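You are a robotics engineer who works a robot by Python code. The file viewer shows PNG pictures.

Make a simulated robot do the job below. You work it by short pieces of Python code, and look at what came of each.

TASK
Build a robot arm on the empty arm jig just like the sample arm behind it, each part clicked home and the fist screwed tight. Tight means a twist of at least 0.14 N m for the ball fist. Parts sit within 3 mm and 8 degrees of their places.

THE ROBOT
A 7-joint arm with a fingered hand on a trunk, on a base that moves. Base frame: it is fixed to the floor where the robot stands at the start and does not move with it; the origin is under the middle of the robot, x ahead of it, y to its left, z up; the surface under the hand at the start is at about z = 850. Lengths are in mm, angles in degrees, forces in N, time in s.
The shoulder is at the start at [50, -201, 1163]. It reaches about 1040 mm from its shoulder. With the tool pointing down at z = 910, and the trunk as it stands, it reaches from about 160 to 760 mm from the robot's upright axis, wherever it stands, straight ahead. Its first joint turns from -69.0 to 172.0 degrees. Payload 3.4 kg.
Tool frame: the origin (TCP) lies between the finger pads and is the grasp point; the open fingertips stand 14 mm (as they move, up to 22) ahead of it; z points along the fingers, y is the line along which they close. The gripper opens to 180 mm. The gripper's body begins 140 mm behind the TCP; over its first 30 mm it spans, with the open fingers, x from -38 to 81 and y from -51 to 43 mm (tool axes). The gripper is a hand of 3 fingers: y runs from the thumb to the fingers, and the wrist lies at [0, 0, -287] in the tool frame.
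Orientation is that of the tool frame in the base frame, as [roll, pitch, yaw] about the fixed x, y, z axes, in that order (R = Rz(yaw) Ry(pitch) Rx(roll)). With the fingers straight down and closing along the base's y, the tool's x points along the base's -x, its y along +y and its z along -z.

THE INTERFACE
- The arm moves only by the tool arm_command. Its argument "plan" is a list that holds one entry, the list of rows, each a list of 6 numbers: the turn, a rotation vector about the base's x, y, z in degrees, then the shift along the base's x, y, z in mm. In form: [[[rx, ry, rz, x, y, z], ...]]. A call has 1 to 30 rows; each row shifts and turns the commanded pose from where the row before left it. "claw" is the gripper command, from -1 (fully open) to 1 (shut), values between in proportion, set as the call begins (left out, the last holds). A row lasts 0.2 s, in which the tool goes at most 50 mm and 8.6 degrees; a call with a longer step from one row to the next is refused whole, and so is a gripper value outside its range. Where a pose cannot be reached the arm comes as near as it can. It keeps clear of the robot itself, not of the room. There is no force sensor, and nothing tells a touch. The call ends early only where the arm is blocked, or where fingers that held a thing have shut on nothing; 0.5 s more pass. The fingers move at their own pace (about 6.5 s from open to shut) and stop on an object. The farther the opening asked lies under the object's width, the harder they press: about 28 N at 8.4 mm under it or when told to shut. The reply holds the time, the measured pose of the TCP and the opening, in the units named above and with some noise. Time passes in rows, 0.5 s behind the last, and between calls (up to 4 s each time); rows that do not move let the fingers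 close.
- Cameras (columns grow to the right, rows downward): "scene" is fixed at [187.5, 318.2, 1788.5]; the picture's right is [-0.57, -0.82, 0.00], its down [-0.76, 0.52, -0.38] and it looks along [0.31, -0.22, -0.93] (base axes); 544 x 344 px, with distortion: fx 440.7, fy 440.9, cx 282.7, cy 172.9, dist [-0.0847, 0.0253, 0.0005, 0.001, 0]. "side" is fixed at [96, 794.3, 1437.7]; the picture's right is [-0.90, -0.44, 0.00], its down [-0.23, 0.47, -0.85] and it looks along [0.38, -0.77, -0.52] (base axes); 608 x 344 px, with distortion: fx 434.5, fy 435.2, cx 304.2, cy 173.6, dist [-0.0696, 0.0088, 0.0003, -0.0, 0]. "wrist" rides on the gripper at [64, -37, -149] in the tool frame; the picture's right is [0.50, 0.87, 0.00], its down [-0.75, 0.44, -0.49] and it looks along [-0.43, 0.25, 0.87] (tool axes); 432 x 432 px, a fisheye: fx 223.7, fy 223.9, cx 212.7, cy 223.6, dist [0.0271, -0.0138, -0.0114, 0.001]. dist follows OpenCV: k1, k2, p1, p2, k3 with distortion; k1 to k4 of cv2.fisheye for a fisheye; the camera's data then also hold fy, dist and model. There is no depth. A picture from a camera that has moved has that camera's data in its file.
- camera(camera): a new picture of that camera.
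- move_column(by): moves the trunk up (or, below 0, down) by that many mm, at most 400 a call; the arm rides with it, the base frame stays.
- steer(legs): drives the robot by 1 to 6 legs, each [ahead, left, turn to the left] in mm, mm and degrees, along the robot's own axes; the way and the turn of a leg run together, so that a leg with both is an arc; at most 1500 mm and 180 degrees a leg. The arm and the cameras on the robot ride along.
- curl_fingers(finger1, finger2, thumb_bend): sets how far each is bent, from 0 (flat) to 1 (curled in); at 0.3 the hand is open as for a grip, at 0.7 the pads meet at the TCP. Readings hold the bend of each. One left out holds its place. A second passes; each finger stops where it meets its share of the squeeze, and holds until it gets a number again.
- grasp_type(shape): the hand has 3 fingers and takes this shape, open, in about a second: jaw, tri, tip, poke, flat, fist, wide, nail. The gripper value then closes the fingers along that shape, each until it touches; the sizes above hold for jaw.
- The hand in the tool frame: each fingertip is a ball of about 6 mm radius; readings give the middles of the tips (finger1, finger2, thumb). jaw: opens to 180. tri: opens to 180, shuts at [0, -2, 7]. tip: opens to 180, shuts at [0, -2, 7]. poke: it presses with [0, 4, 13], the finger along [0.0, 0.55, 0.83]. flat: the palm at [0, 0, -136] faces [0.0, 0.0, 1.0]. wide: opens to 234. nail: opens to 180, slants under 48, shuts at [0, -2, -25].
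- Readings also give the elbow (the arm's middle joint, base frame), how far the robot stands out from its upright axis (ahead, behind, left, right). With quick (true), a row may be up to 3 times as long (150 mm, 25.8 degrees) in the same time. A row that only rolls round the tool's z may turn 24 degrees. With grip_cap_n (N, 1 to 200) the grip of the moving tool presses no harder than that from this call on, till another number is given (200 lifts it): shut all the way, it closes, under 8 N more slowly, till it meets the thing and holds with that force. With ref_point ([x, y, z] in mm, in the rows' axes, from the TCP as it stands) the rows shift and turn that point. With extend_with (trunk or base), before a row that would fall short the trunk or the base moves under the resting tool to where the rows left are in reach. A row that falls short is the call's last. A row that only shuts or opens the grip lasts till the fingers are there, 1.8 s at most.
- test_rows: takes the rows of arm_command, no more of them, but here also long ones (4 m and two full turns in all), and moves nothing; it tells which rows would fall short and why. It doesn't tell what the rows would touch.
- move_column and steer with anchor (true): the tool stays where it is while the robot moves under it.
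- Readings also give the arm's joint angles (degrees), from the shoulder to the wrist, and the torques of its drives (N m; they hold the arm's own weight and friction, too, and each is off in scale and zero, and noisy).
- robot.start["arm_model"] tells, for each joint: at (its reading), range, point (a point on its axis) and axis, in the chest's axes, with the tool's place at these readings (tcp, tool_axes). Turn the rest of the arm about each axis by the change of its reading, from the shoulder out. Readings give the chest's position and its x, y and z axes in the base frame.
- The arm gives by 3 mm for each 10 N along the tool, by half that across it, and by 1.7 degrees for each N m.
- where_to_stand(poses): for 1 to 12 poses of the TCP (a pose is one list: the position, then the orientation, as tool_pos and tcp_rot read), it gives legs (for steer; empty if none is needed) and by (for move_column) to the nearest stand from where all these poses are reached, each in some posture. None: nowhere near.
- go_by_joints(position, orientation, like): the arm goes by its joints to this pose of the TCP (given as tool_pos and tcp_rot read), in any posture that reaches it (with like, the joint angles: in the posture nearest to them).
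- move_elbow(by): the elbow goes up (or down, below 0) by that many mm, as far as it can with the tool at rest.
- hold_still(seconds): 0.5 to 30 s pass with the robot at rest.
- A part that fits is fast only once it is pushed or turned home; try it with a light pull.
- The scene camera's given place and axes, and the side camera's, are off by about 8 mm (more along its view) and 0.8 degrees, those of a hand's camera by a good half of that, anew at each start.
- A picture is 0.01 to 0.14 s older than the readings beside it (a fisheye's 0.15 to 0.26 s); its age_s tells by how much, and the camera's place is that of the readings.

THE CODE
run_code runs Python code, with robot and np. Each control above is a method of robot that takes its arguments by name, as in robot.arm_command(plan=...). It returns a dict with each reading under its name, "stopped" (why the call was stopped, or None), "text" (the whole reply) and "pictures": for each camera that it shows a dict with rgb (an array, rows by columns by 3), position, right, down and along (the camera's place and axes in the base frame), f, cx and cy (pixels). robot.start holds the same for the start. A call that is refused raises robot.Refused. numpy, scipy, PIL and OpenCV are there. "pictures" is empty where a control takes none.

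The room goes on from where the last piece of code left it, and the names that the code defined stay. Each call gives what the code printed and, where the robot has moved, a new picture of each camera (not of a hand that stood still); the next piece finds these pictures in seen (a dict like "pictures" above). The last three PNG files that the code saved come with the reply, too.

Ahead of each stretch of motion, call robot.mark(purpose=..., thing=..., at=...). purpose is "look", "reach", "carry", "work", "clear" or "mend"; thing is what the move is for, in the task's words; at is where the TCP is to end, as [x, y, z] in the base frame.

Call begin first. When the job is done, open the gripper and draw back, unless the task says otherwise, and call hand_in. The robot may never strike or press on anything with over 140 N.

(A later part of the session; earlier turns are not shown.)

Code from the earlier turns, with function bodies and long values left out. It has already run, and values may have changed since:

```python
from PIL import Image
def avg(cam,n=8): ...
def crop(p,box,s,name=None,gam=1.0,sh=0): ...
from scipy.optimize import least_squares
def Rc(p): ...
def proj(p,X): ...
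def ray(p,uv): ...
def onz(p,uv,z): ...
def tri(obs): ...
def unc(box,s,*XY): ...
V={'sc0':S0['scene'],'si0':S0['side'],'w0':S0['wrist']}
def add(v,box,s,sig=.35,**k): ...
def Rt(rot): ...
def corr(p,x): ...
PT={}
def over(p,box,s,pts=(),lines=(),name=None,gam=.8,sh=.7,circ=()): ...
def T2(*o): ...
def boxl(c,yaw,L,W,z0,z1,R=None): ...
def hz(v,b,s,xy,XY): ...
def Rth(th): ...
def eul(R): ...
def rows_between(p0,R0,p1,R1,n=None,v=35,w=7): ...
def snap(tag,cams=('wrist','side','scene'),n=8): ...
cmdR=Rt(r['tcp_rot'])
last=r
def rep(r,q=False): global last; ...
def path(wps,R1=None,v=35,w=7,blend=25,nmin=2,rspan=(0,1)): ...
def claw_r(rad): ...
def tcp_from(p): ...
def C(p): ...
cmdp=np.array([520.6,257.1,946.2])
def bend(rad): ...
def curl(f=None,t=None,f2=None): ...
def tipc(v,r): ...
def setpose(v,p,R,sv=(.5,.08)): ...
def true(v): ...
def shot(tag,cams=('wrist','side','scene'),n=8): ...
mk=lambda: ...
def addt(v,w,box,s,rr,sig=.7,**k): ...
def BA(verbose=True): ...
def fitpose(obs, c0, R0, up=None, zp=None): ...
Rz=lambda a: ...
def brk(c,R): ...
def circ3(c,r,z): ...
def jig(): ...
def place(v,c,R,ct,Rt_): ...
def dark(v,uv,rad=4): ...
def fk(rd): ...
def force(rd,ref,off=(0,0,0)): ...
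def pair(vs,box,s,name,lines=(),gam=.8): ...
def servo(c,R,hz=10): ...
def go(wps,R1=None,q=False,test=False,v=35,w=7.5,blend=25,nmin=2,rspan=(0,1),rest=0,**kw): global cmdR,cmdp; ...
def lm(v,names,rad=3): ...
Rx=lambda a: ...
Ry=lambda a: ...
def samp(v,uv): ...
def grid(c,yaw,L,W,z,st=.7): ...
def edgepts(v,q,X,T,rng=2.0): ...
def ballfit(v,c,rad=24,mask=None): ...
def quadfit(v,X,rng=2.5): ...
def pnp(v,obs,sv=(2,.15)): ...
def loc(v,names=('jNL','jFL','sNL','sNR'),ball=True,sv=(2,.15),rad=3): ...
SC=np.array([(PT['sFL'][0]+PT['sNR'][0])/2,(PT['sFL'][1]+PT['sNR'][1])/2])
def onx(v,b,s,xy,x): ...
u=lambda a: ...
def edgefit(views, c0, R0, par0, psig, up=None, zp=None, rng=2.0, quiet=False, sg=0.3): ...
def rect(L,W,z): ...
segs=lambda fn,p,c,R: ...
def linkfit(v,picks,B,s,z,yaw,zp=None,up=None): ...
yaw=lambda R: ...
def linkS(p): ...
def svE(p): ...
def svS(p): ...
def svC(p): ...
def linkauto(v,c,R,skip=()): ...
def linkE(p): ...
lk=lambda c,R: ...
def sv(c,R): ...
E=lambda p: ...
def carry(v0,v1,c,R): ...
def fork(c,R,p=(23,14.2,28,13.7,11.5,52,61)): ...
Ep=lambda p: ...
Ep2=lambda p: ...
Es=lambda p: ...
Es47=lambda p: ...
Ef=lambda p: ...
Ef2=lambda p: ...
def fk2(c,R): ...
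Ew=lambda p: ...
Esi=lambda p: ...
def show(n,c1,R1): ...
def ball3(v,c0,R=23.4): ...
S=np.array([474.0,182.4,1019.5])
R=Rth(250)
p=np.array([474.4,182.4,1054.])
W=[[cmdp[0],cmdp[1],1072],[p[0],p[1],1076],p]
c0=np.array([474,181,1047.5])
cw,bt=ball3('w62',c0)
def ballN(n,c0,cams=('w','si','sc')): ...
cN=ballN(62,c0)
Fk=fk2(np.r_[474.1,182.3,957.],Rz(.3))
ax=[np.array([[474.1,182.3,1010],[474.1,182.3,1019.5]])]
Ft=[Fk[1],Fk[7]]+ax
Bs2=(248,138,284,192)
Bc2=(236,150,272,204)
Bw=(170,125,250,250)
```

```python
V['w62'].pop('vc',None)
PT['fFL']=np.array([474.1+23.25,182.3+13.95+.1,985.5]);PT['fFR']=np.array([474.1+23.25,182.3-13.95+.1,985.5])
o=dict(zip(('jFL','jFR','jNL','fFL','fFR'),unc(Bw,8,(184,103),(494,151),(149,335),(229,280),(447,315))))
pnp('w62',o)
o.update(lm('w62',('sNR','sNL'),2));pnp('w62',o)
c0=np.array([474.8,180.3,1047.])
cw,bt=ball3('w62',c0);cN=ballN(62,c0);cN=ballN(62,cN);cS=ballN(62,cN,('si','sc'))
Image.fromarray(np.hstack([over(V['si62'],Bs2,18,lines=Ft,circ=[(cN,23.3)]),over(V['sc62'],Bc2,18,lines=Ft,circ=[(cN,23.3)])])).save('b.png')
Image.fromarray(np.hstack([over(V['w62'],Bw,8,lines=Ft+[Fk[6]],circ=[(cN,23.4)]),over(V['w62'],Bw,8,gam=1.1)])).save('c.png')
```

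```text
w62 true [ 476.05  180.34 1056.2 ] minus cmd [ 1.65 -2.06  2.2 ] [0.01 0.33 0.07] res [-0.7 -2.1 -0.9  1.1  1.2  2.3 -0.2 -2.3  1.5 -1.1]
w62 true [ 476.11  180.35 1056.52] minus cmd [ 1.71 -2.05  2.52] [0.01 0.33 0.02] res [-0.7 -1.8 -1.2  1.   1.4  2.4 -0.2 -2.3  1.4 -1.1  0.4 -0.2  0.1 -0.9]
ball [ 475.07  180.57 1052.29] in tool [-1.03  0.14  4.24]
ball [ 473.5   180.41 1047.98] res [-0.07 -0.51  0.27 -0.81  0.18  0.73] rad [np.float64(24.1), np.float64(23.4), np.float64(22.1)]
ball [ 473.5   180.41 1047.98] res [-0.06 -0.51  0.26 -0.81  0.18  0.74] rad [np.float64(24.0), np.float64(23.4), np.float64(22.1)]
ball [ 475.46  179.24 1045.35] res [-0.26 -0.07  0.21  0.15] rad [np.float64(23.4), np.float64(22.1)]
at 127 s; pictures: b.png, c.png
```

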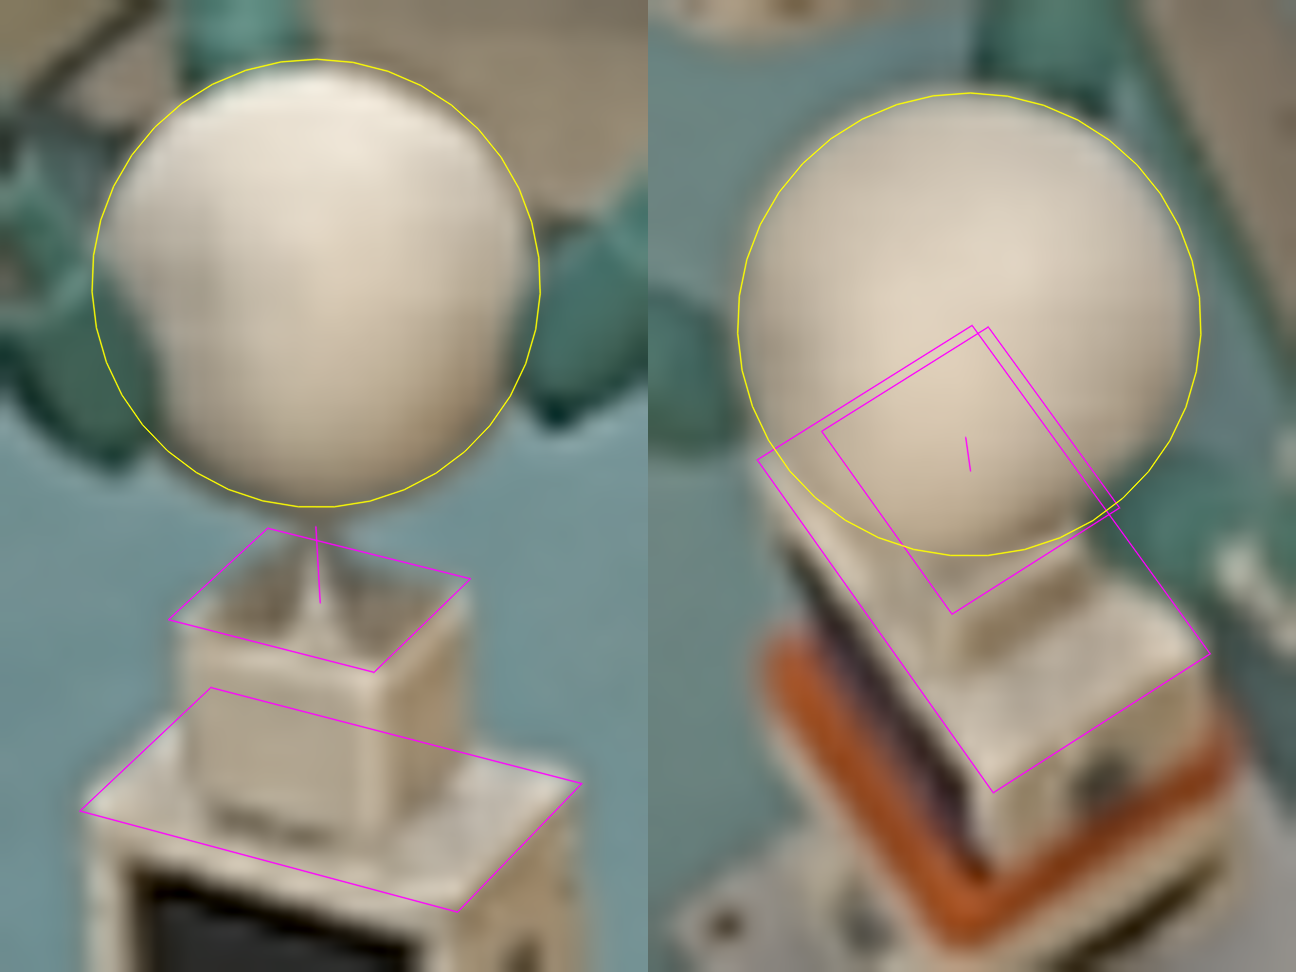

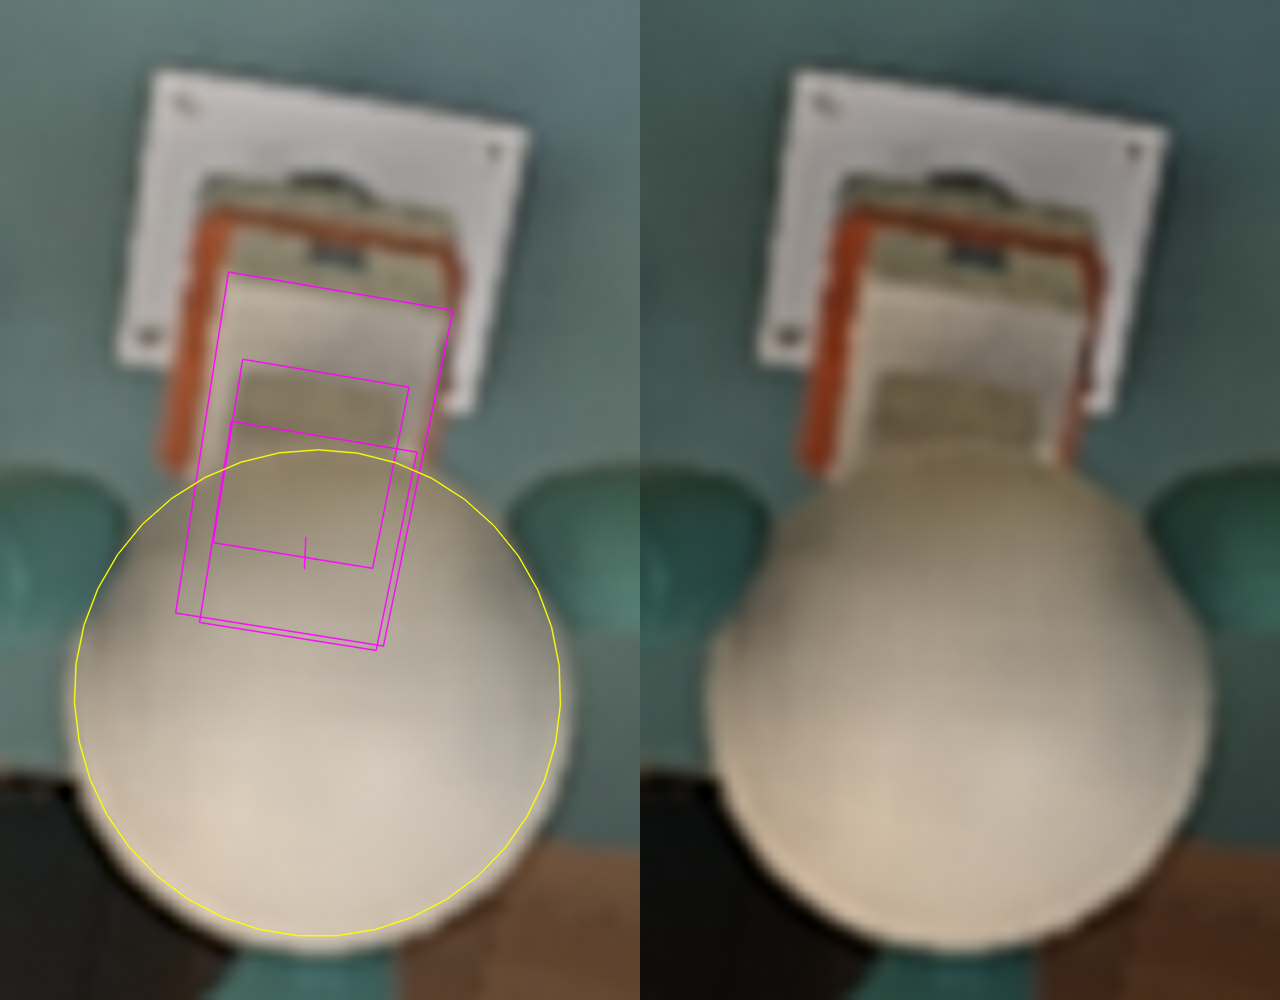

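```python
ref=last
r=go([cmdp+[0,1.8,-4],cmdp+[0,1.8,-12]],v=3,blend=2,rest=1);force(r,ref);shot(63)
def bshow(n,c0):
    cS=ballN(n,np.array(c0,float),('si','sc'));cS=ballN(n,cS,('si','sc'))
    # height if it is on the axis (side camera), and sideways offsets in both
    O=[]
    for k in('si','sc'):
        v='%s%d'%(k,n);uv,_=ballfit(v,cS,23.3);q=C(V[v])
        s=least_squares(lambda x:proj(q,np.r_[474.1,182.3,x[0]]+x[1]*np.array(q['right']))[0]-uv,[1040,0]);O.append(s.x)
    print('on axis: side z, right',O[0],' scene z, right',O[1])
    cc=[(np.r_[474.1,182.3,O[0][0]],23.3)]
    Image.fromarray(np.hstack([over(V['si%d'%n],Bs2,16,lines=Ft[:1],circ=cc),over(V['sc%d'%n],Bc2,16,lines=Ft[:1],circ=cc)])).save('b.png')
    return cS
bshow(62,[474.1,181,1047]);bshow(63,[474.1,182.3,1038])
pair(['w62','w63'],Bw,7,'c.png')
```

```text
t 128.8 stop None cmd [ 474.4  184.2 1042. ] pos [470.9, 183.9, 1044.7] err [-3.5 -0.3  2.7] roterr [ 0.41 -0.04  0.1 ]
   gap 41.2 bend [0.62, 0.61, 0.61] tips [[21.5, 13.1, 6.4], [-22.3, 13.1, 7.0], [0.0, -25.7, 6.6]] 
   q [106.0, 35.8, -72.8, 122.2, 109.7, -104.5, -159.6] tq [14.55, -1.65, 10.55, 0.95, -0.35, 0.22, 0.37]
   force on hand [-0.1  -0.22  7.93] dq7 torque 0.03 fk shift [ 1.02  3.17 -8.24]
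ball [ 475.45  179.24 1045.35] res [-0.26 -0.07  0.21  0.15] rad [np.float64(23.4), np.float64(22.1)]
ball [ 475.45  179.25 1045.35] res [-0.26 -0.07  0.21  0.15] rad [np.float64(23.4), np.float64(22.2)]
on axis: side z, right [1047.05    0.93]  scene z, right [1052.69    1.84]
ball [ 474.55  183.68 1042.18] res [-0.33 -0.09  0.27  0.2 ] rad [np.float64(21.1), np.float64(21.7)]
ball [ 473.61  184.47 1042.67] res [-0.12 -0.03  0.09  0.07] rad [np.float64(21.1), np.float64(22.6)]
on axis: side z, right [1041.39   -0.51]  scene z, right [1042.13   -1.9 ]
at 129 s; pictures: scene, wrist, side, b.png, c.png
```

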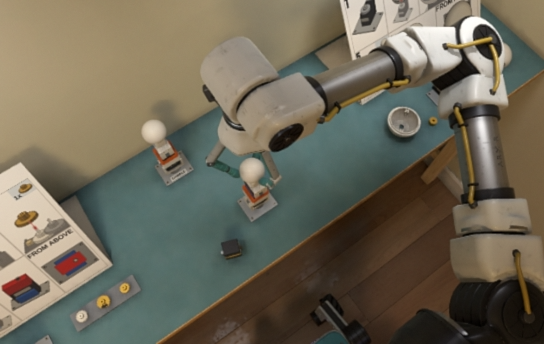

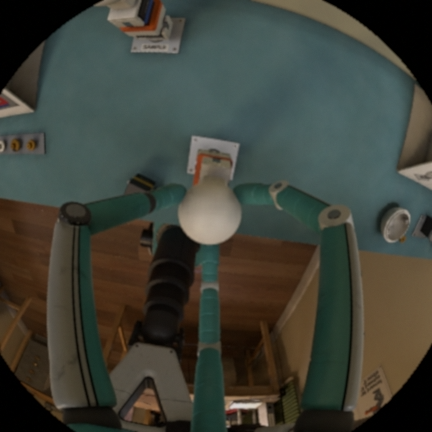

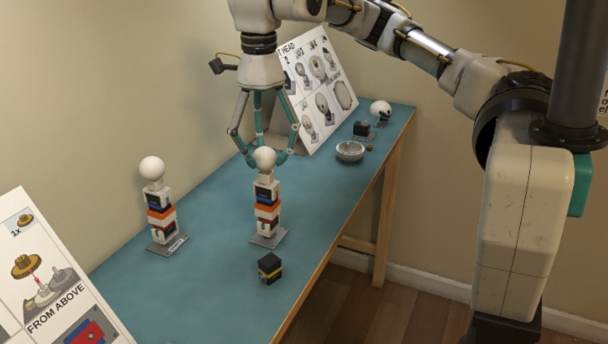

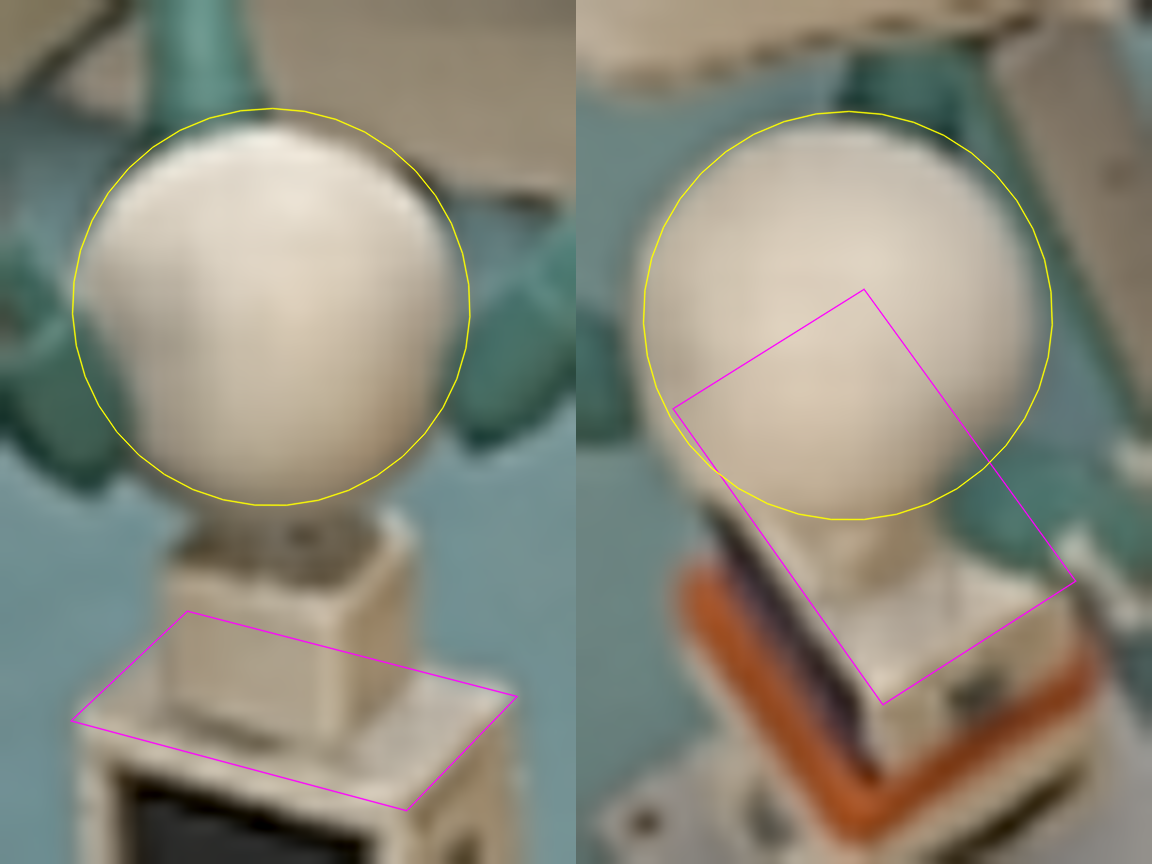

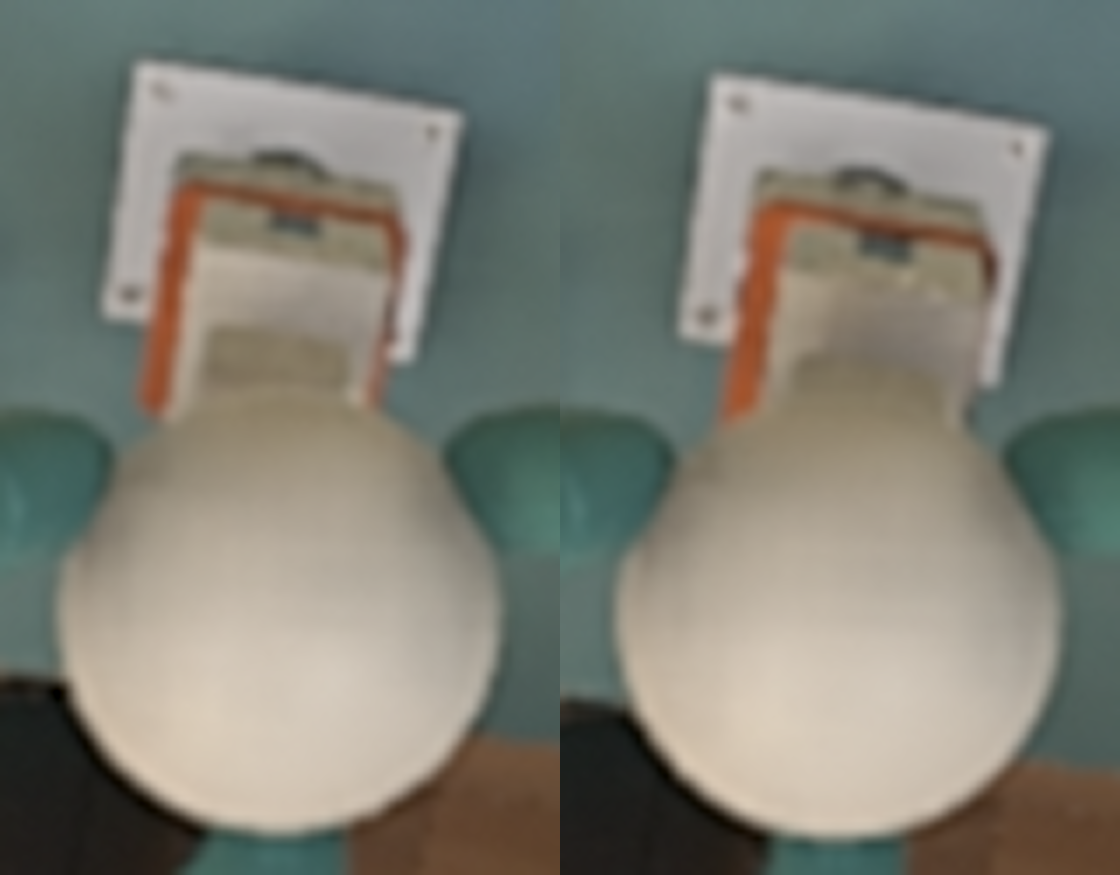

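```python
o=dict(zip(('jFL','jFR','jNL'),unc(Bw,7,(737-560,103),(1017-560,148),(707-560,316))));o.update(lm('w63',('sNR','sNL'),2));pnp('w63',o)
cw,bt=ball3('w63',np.array([474,184,1041.]))
r=go([cmdp+[0,-.3,3.5],[474.4,182.6,1045.5],[474.4,182.6,1042]],v=2.5,blend=1,rest=1);force(r,ref);shot(64)
bshow(64,[474.1,182.3,1038])
pair(['w63','w64'],Bw,7,'c.png')
```

```text
w63 true [ 475.49  184.94 1045.08] minus cmd [1.09 0.74 3.08] [ 0.06 -0.09 -0.14] res [ 0.4 -0.1 -0.8  0.8  0.5 -0.2  0.1 -0.4 -1.1 -2.3]
ball [ 474.3   185.16 1041.64] in tool [-1.2   0.2   3.44]
t 129.7 stop None cmd [ 474.4  182.6 1042. ] pos [471.1, 181.6, 1044.5] err [-3.3 -1.   2.5] roterr [0.44 0.05 0.1 ]
   gap 41.2 bend [0.62, 0.61, 0.6] tips [[23.0, 11.4, 7.0], [-22.3, 13.1, 7.0], [0.0, -25.7, 6.6]] 
   q [105.9, 36.0, -72.7, 122.3, 109.7, -104.5, -159.7] tq [15.08, -0.69, 11.16, 0.71, -0.42, -0.35, 0.26]
   force on hand [0.24 1.78 5.81] dq7 torque -0.08 fk shift [ 0.92  2.09 -8.45]
ball [ 473.18  184.08 1042.83] res [ 0.04  0.01 -0.03 -0.02] rad [np.float64(21.2), np.float64(23.2)]
ball [ 473.18  184.08 1042.83] res [ 0.04  0.01 -0.03 -0.03] rad [np.float64(21.1), np.float64(23.0)]
on axis: side z, right [1041.74   -0.23]  scene z, right [1038.52   -1.17]
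at 130 s; pictures: scene, wrist, side, b.png, c.png
```

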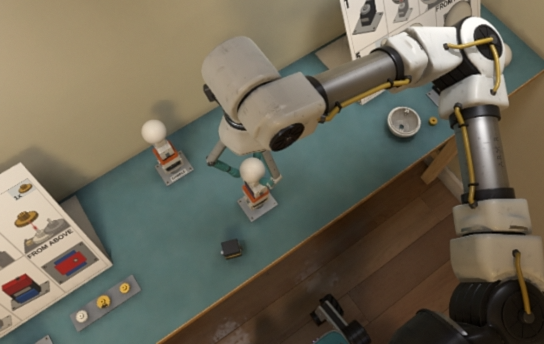

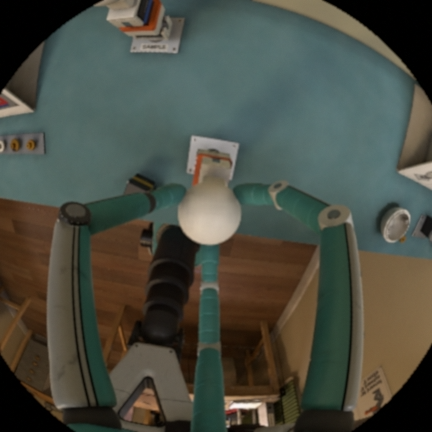

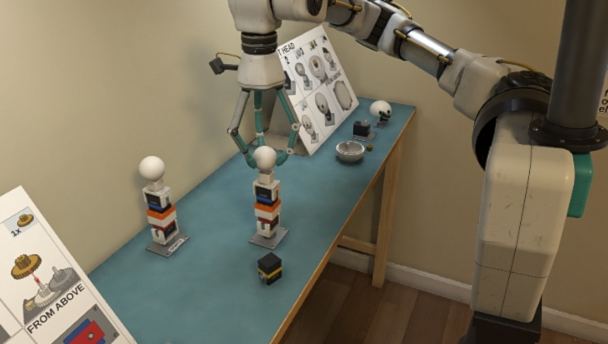

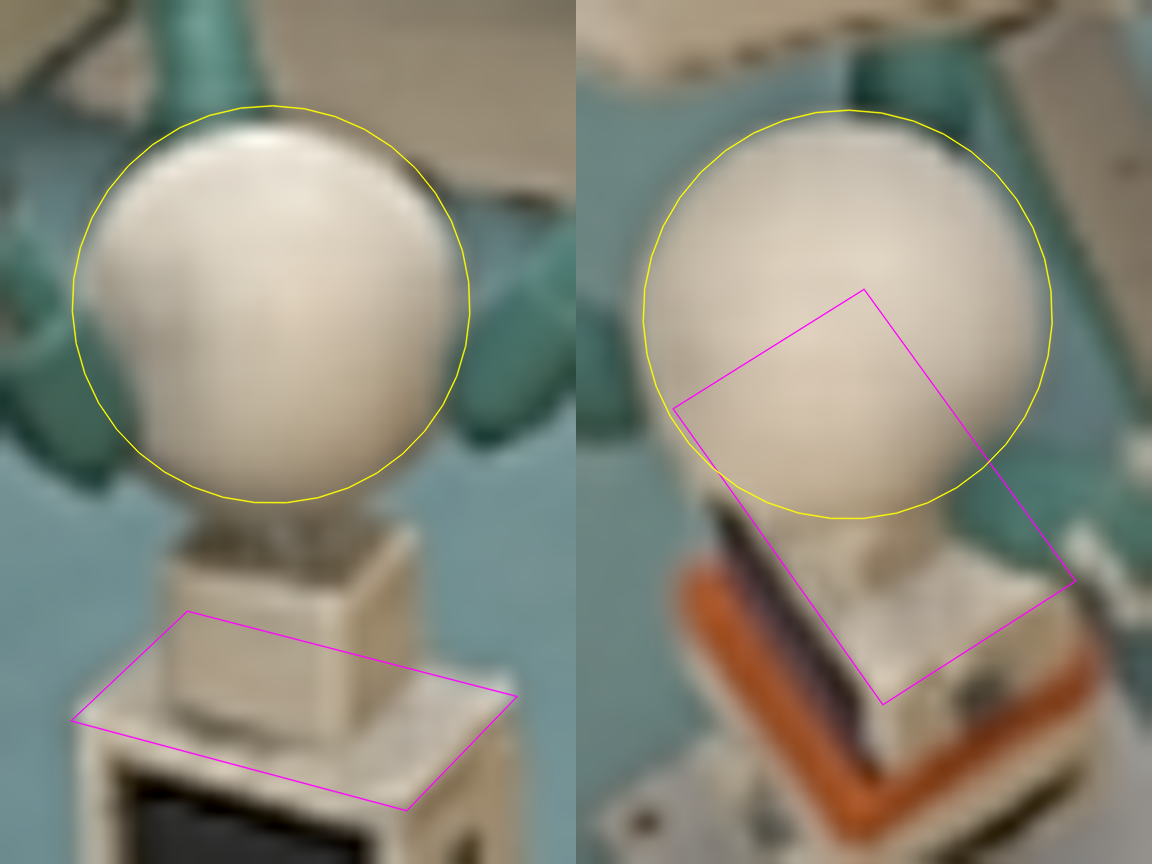

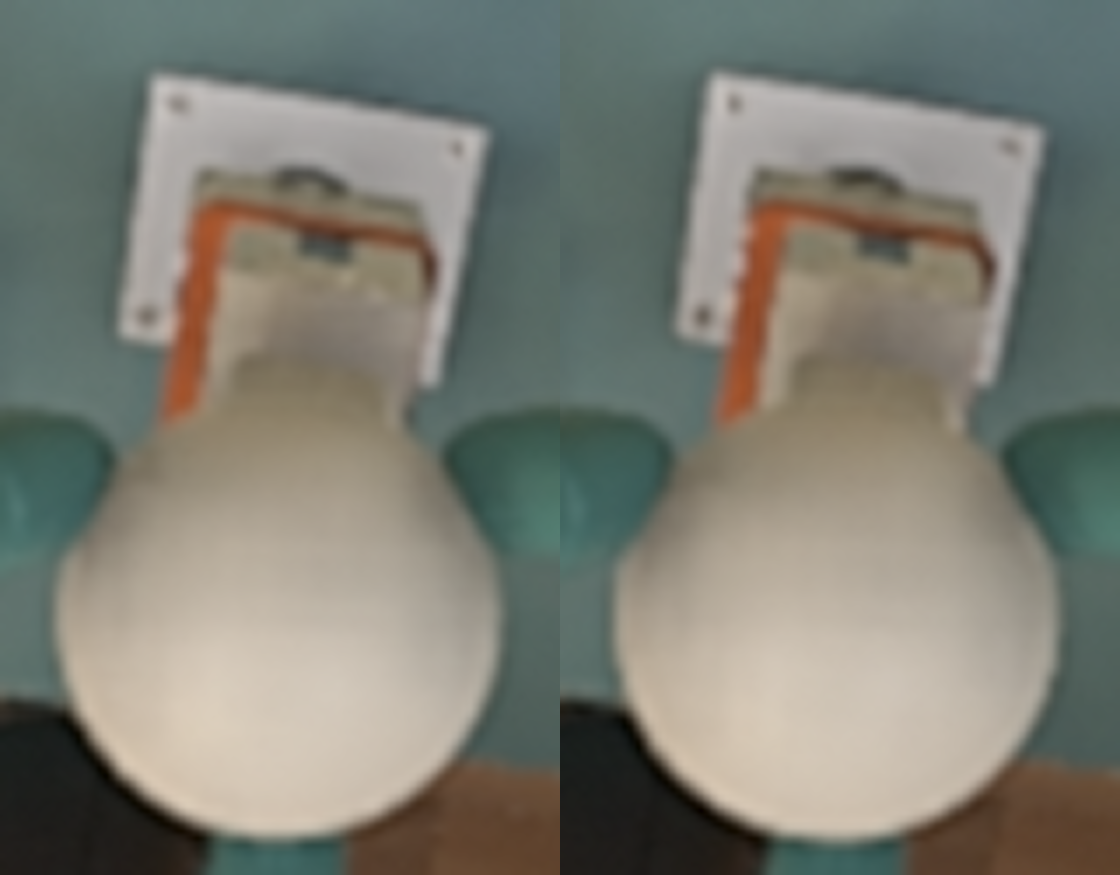

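```python
def turn(deg,d=(0,0,0),step=20,rest=1,test=False,**kw):
    global cmdp,cmdR
    n=int(np.ceil(abs(deg)/step))
    while True:
        k=np.arange(n)+.5;sp=np.minimum(1,np.minimum(k,n-k)/1.4);sp/=sp.sum()
        if sp.max()*abs(deg)<=step:break
        n+=1
    rows=np.vstack([sp[:,None]*np.r_[0,0,deg,d],np.zeros((rest,6))])
    if test: print(robot.test_rows(plan=[rows.tolist()])['text']);return
    r=robot.arm_command(plan=[rows.tolist()],**kw);cmdp=cmdp+d;cmdR=Rz(deg)@cmdR;rep(r);return r
print(eul(cmdR));turn(-320,test=True)
robot.mark(purpose='work',thing='ball fist',at=[474.4,182.6,1036.])
r=turn(-120,step=15);force(r,ref);shot(65)
bshow(65,[474.1,182.3,1038])
pair(['w64','w65'],(160,120,260,250),7,'c.png')
```

```text
[180.   0. -20.]
every row is in reach
fingertips at the last pose, as now bent (base frame): [[496.0, 178.0, 1034.0], [454.0, 161.0, 1034.0], [462.0, 206.0, 1034.0]]
t 132.5 stop None cmd [ 474.4  182.6 1042. ] pos [472.0, 180.9, 1040.5] err [-2.4 -1.7 -1.5] roterr [ 0.13 -0.15  0.2 ]
   gap 40.4 bend [0.61, 0.61, 0.61] tips [[21.9, 13.9, 7.9], [-22.3, 13.1, 7.0], [0.0, -25.7, 6.6]] 
   q [117.4, 37.0, -85.6, 122.3, 113.7, -95.3, -43.1] tq [18.97, -1.3, 14.65, -1.49, -1.33, 0.12, 0.39]
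   force on hand [-1.1   0.13 -3.41] dq7 torque 0.05 fk shift [ -0.86   1.63 -10.32]
ball [ 473.98  183.11 1038.19] res [ 0.1   0.03 -0.09 -0.06] rad [np.float64(21.2), np.float64(23.1)]
ball [ 473.99  183.11 1038.19] res [ 0.11  0.03 -0.09 -0.06] rad [np.float64(21.2), np.float64(23.1)]
on axis: side z, right [1037.81   -0.53]  scene z, right [1036.57   -0.55]
at 133 s; pictures: scene, wrist, side, b.png, c.png
```

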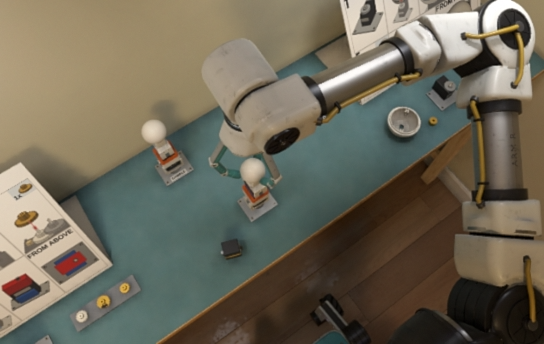

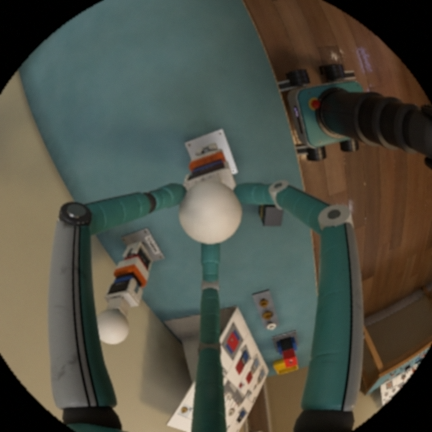

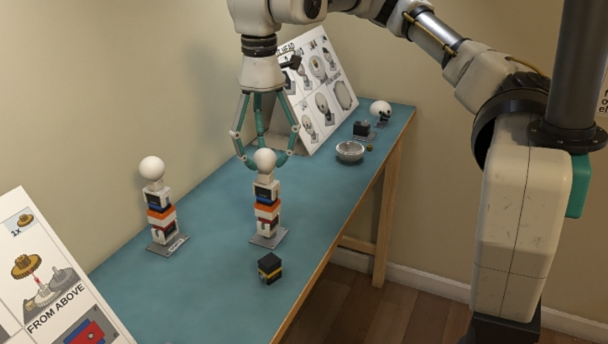

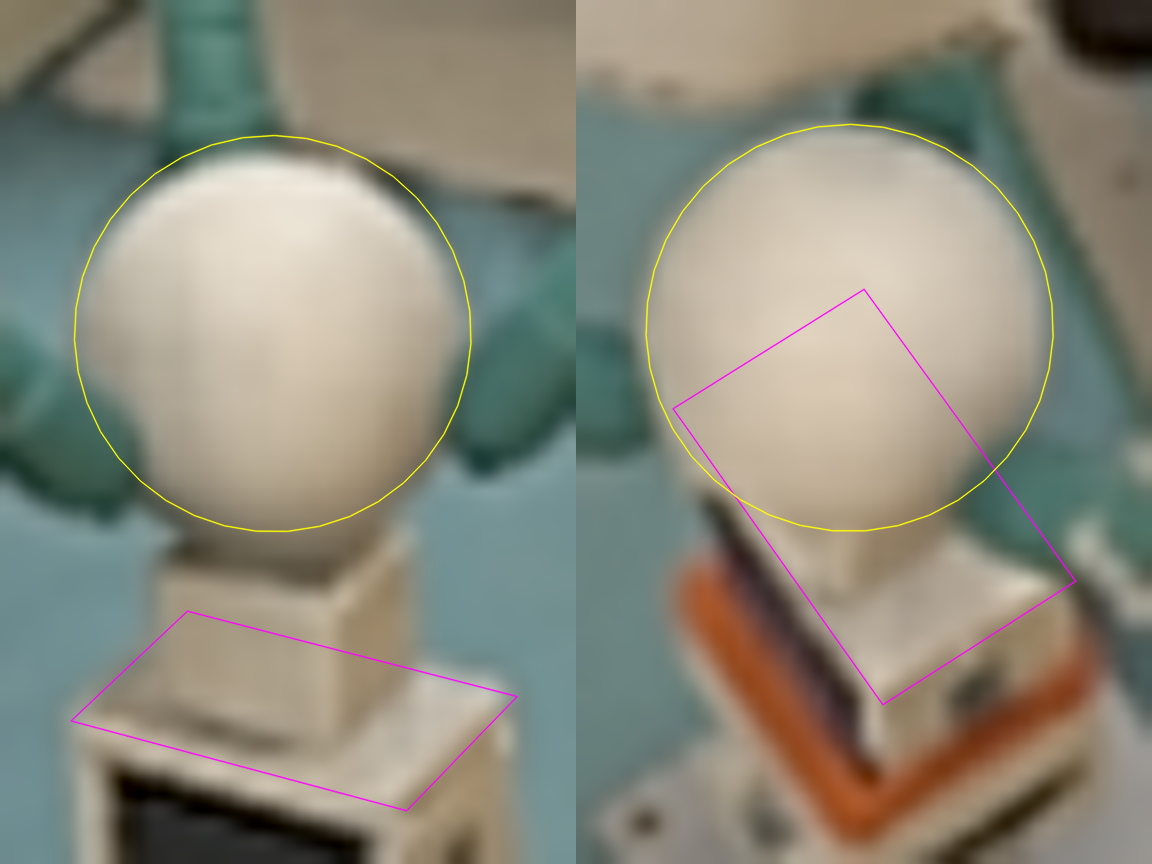

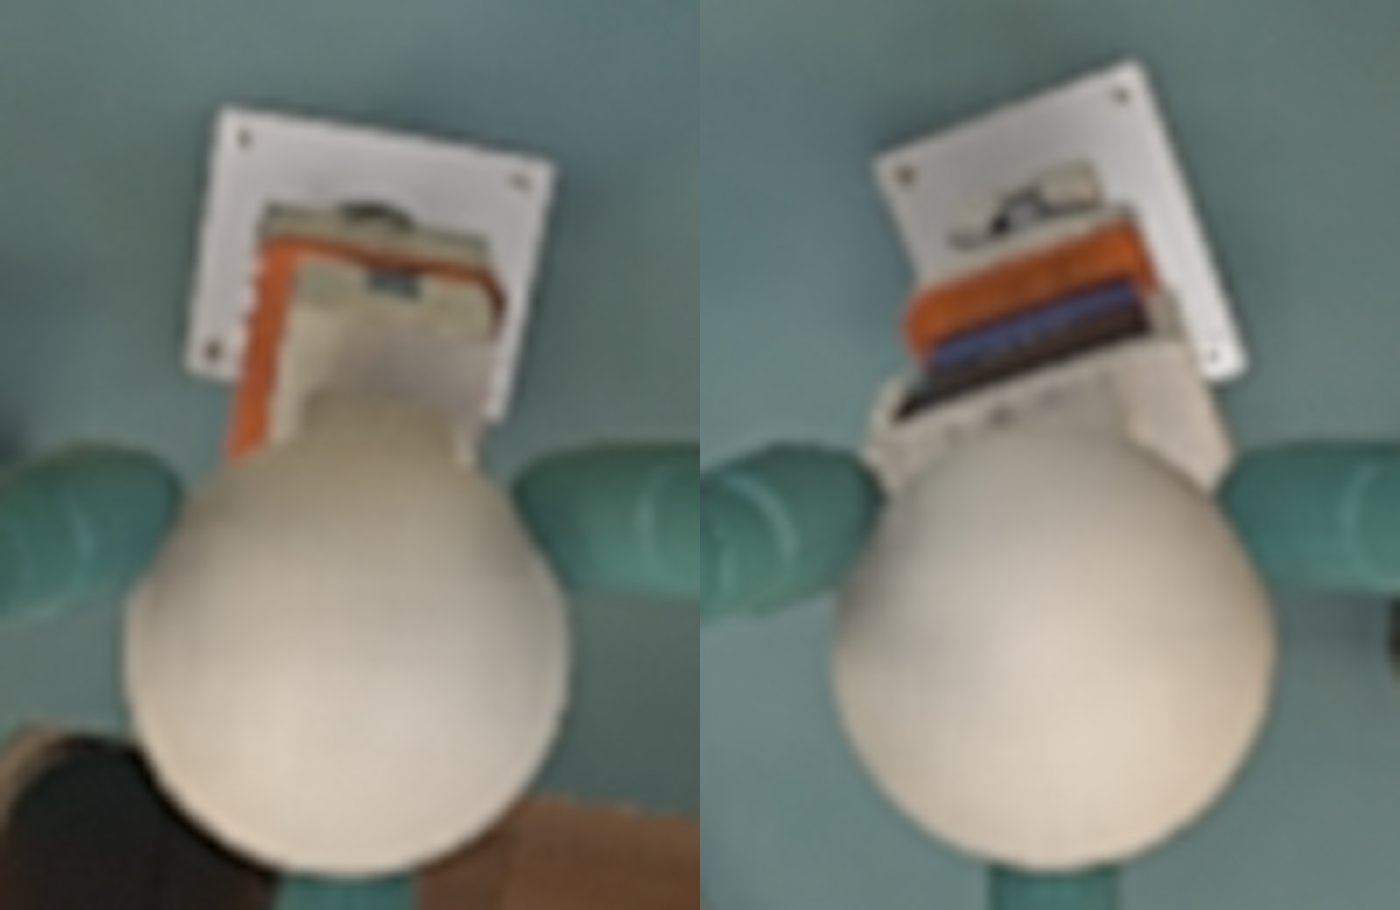

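```python
ref=last
r=go(cmdp+[0,0,-3.5],v=3,rest=1);force(r,ref);shot(66)
bshow(66,[474.1,182.3,1036]);
# the sample, measured in the same way
for v in('si66',):
    uv,rad=ballfit(v,PT['sball'],22);q=C(V[v]);s=least_squares(lambda x:proj(q,np.r_[SC,x[0]]+x[1]*np.array(q['right']))[0]-uv,[1033,0]);print('sample',s.x,rad)
```

```text
t 133.2 stop None cmd [ 474.4  182.6 1038.5] pos [471.5, 180.8, 1039.4] err [-2.9 -1.8  0.9] roterr [ 0.05 -0.22  0.5 ]
   gap 40.8 bend [0.62, 0.61, 0.61] tips [[21.9, 13.9, 7.9], [-22.3, 13.1, 7.0], [0.0, -25.7, 6.6]] 
   q [117.2, 37.2, -85.6, 122.6, 113.4, -95.2, -43.1] tq [15.45, -1.84, 12.02, -0.52, -0.84, 0.2, 0.39]
   force on hand [-0.2  -0.3   7.92] dq7 torque 0.00 fk shift [ 0.08 -0.78 -1.32]
ball [ 473.89  182.88 1037.87] res [ 0.08  0.02 -0.07 -0.05] rad [np.float64(21.5), np.float64(23.1)]
ball [ 473.86  182.89 1037.93] res [ 0.08  0.02 -0.06 -0.05] rad [np.float64(21.4), np.float64(23.1)]
on axis: side z, right [1037.5    -0.31]  scene z, right [1036.44   -0.33]
sample [1034.52    0.08] 20.98477886978831
at 133 s; pictures: scene, wrist, side, b.png
```

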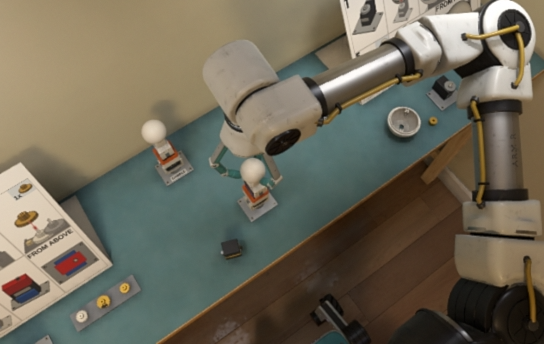

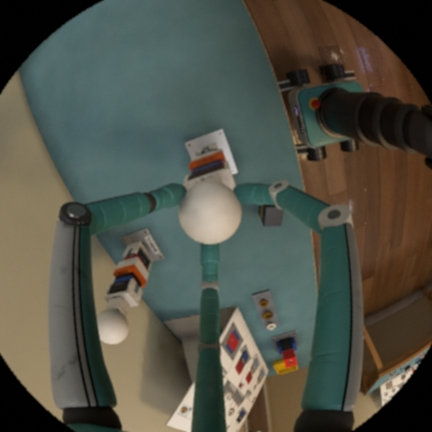

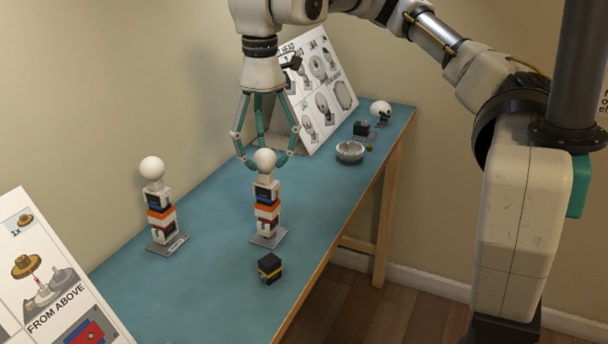

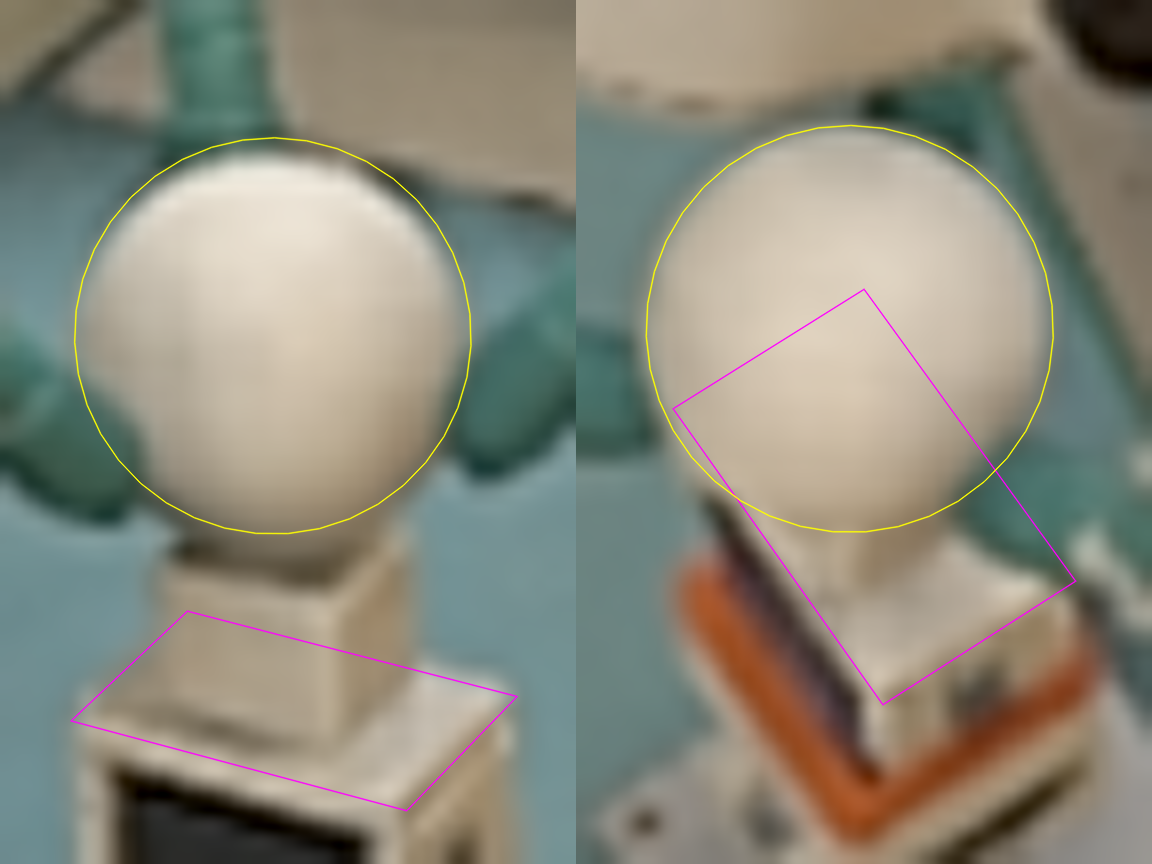

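```python
ref=last
r=turn(-100,(0,0,-.7),step=18);force(r,ref);shot(67)
bshow(67,[474.1,182.3,1036]);
pair(['w66','w67'],(160,120,260,250),7,'c.png')
```

```text
t 135.1 stop None cmd [ 474.4  182.6 1037.8] pos [471.5, 181.1, 1039.1] err [-2.9 -1.5  1.3] roterr [0.04 0.14 0.1 ]
   gap 41.1 bend [0.62, 0.61, 0.61] tips [[21.9, 13.9, 7.9], [-22.3, 13.1, 7.0], [0.0, -25.7, 6.6]] 
   q [128.1, 36.1, -97.8, 121.9, 118.0, -86.6, 53.2] tq [16.41, -1.74, 11.59, -1.68, -0.82, -0.33, 0.37]
   force on hand [ 0.28  1.82 -1.49] dq7 torque -0.02 fk shift [0.54 0.49 0.14]
ball [ 476.44  180.36 1031.43] res [-0.46 -0.12  0.38  0.28] rad [np.float64(24.6), np.float64(22.1)]
ball [ 476.99  178.61 1030.25] res [-0.23 -0.06  0.18  0.14] rad [np.float64(24.8), np.float64(21.0)]
on axis: side z, right [1032.74   -0.1 ]  scene z, right [1041.48    1.78]
at 135 s; pictures: scene, wrist, side, b.png, c.png
```

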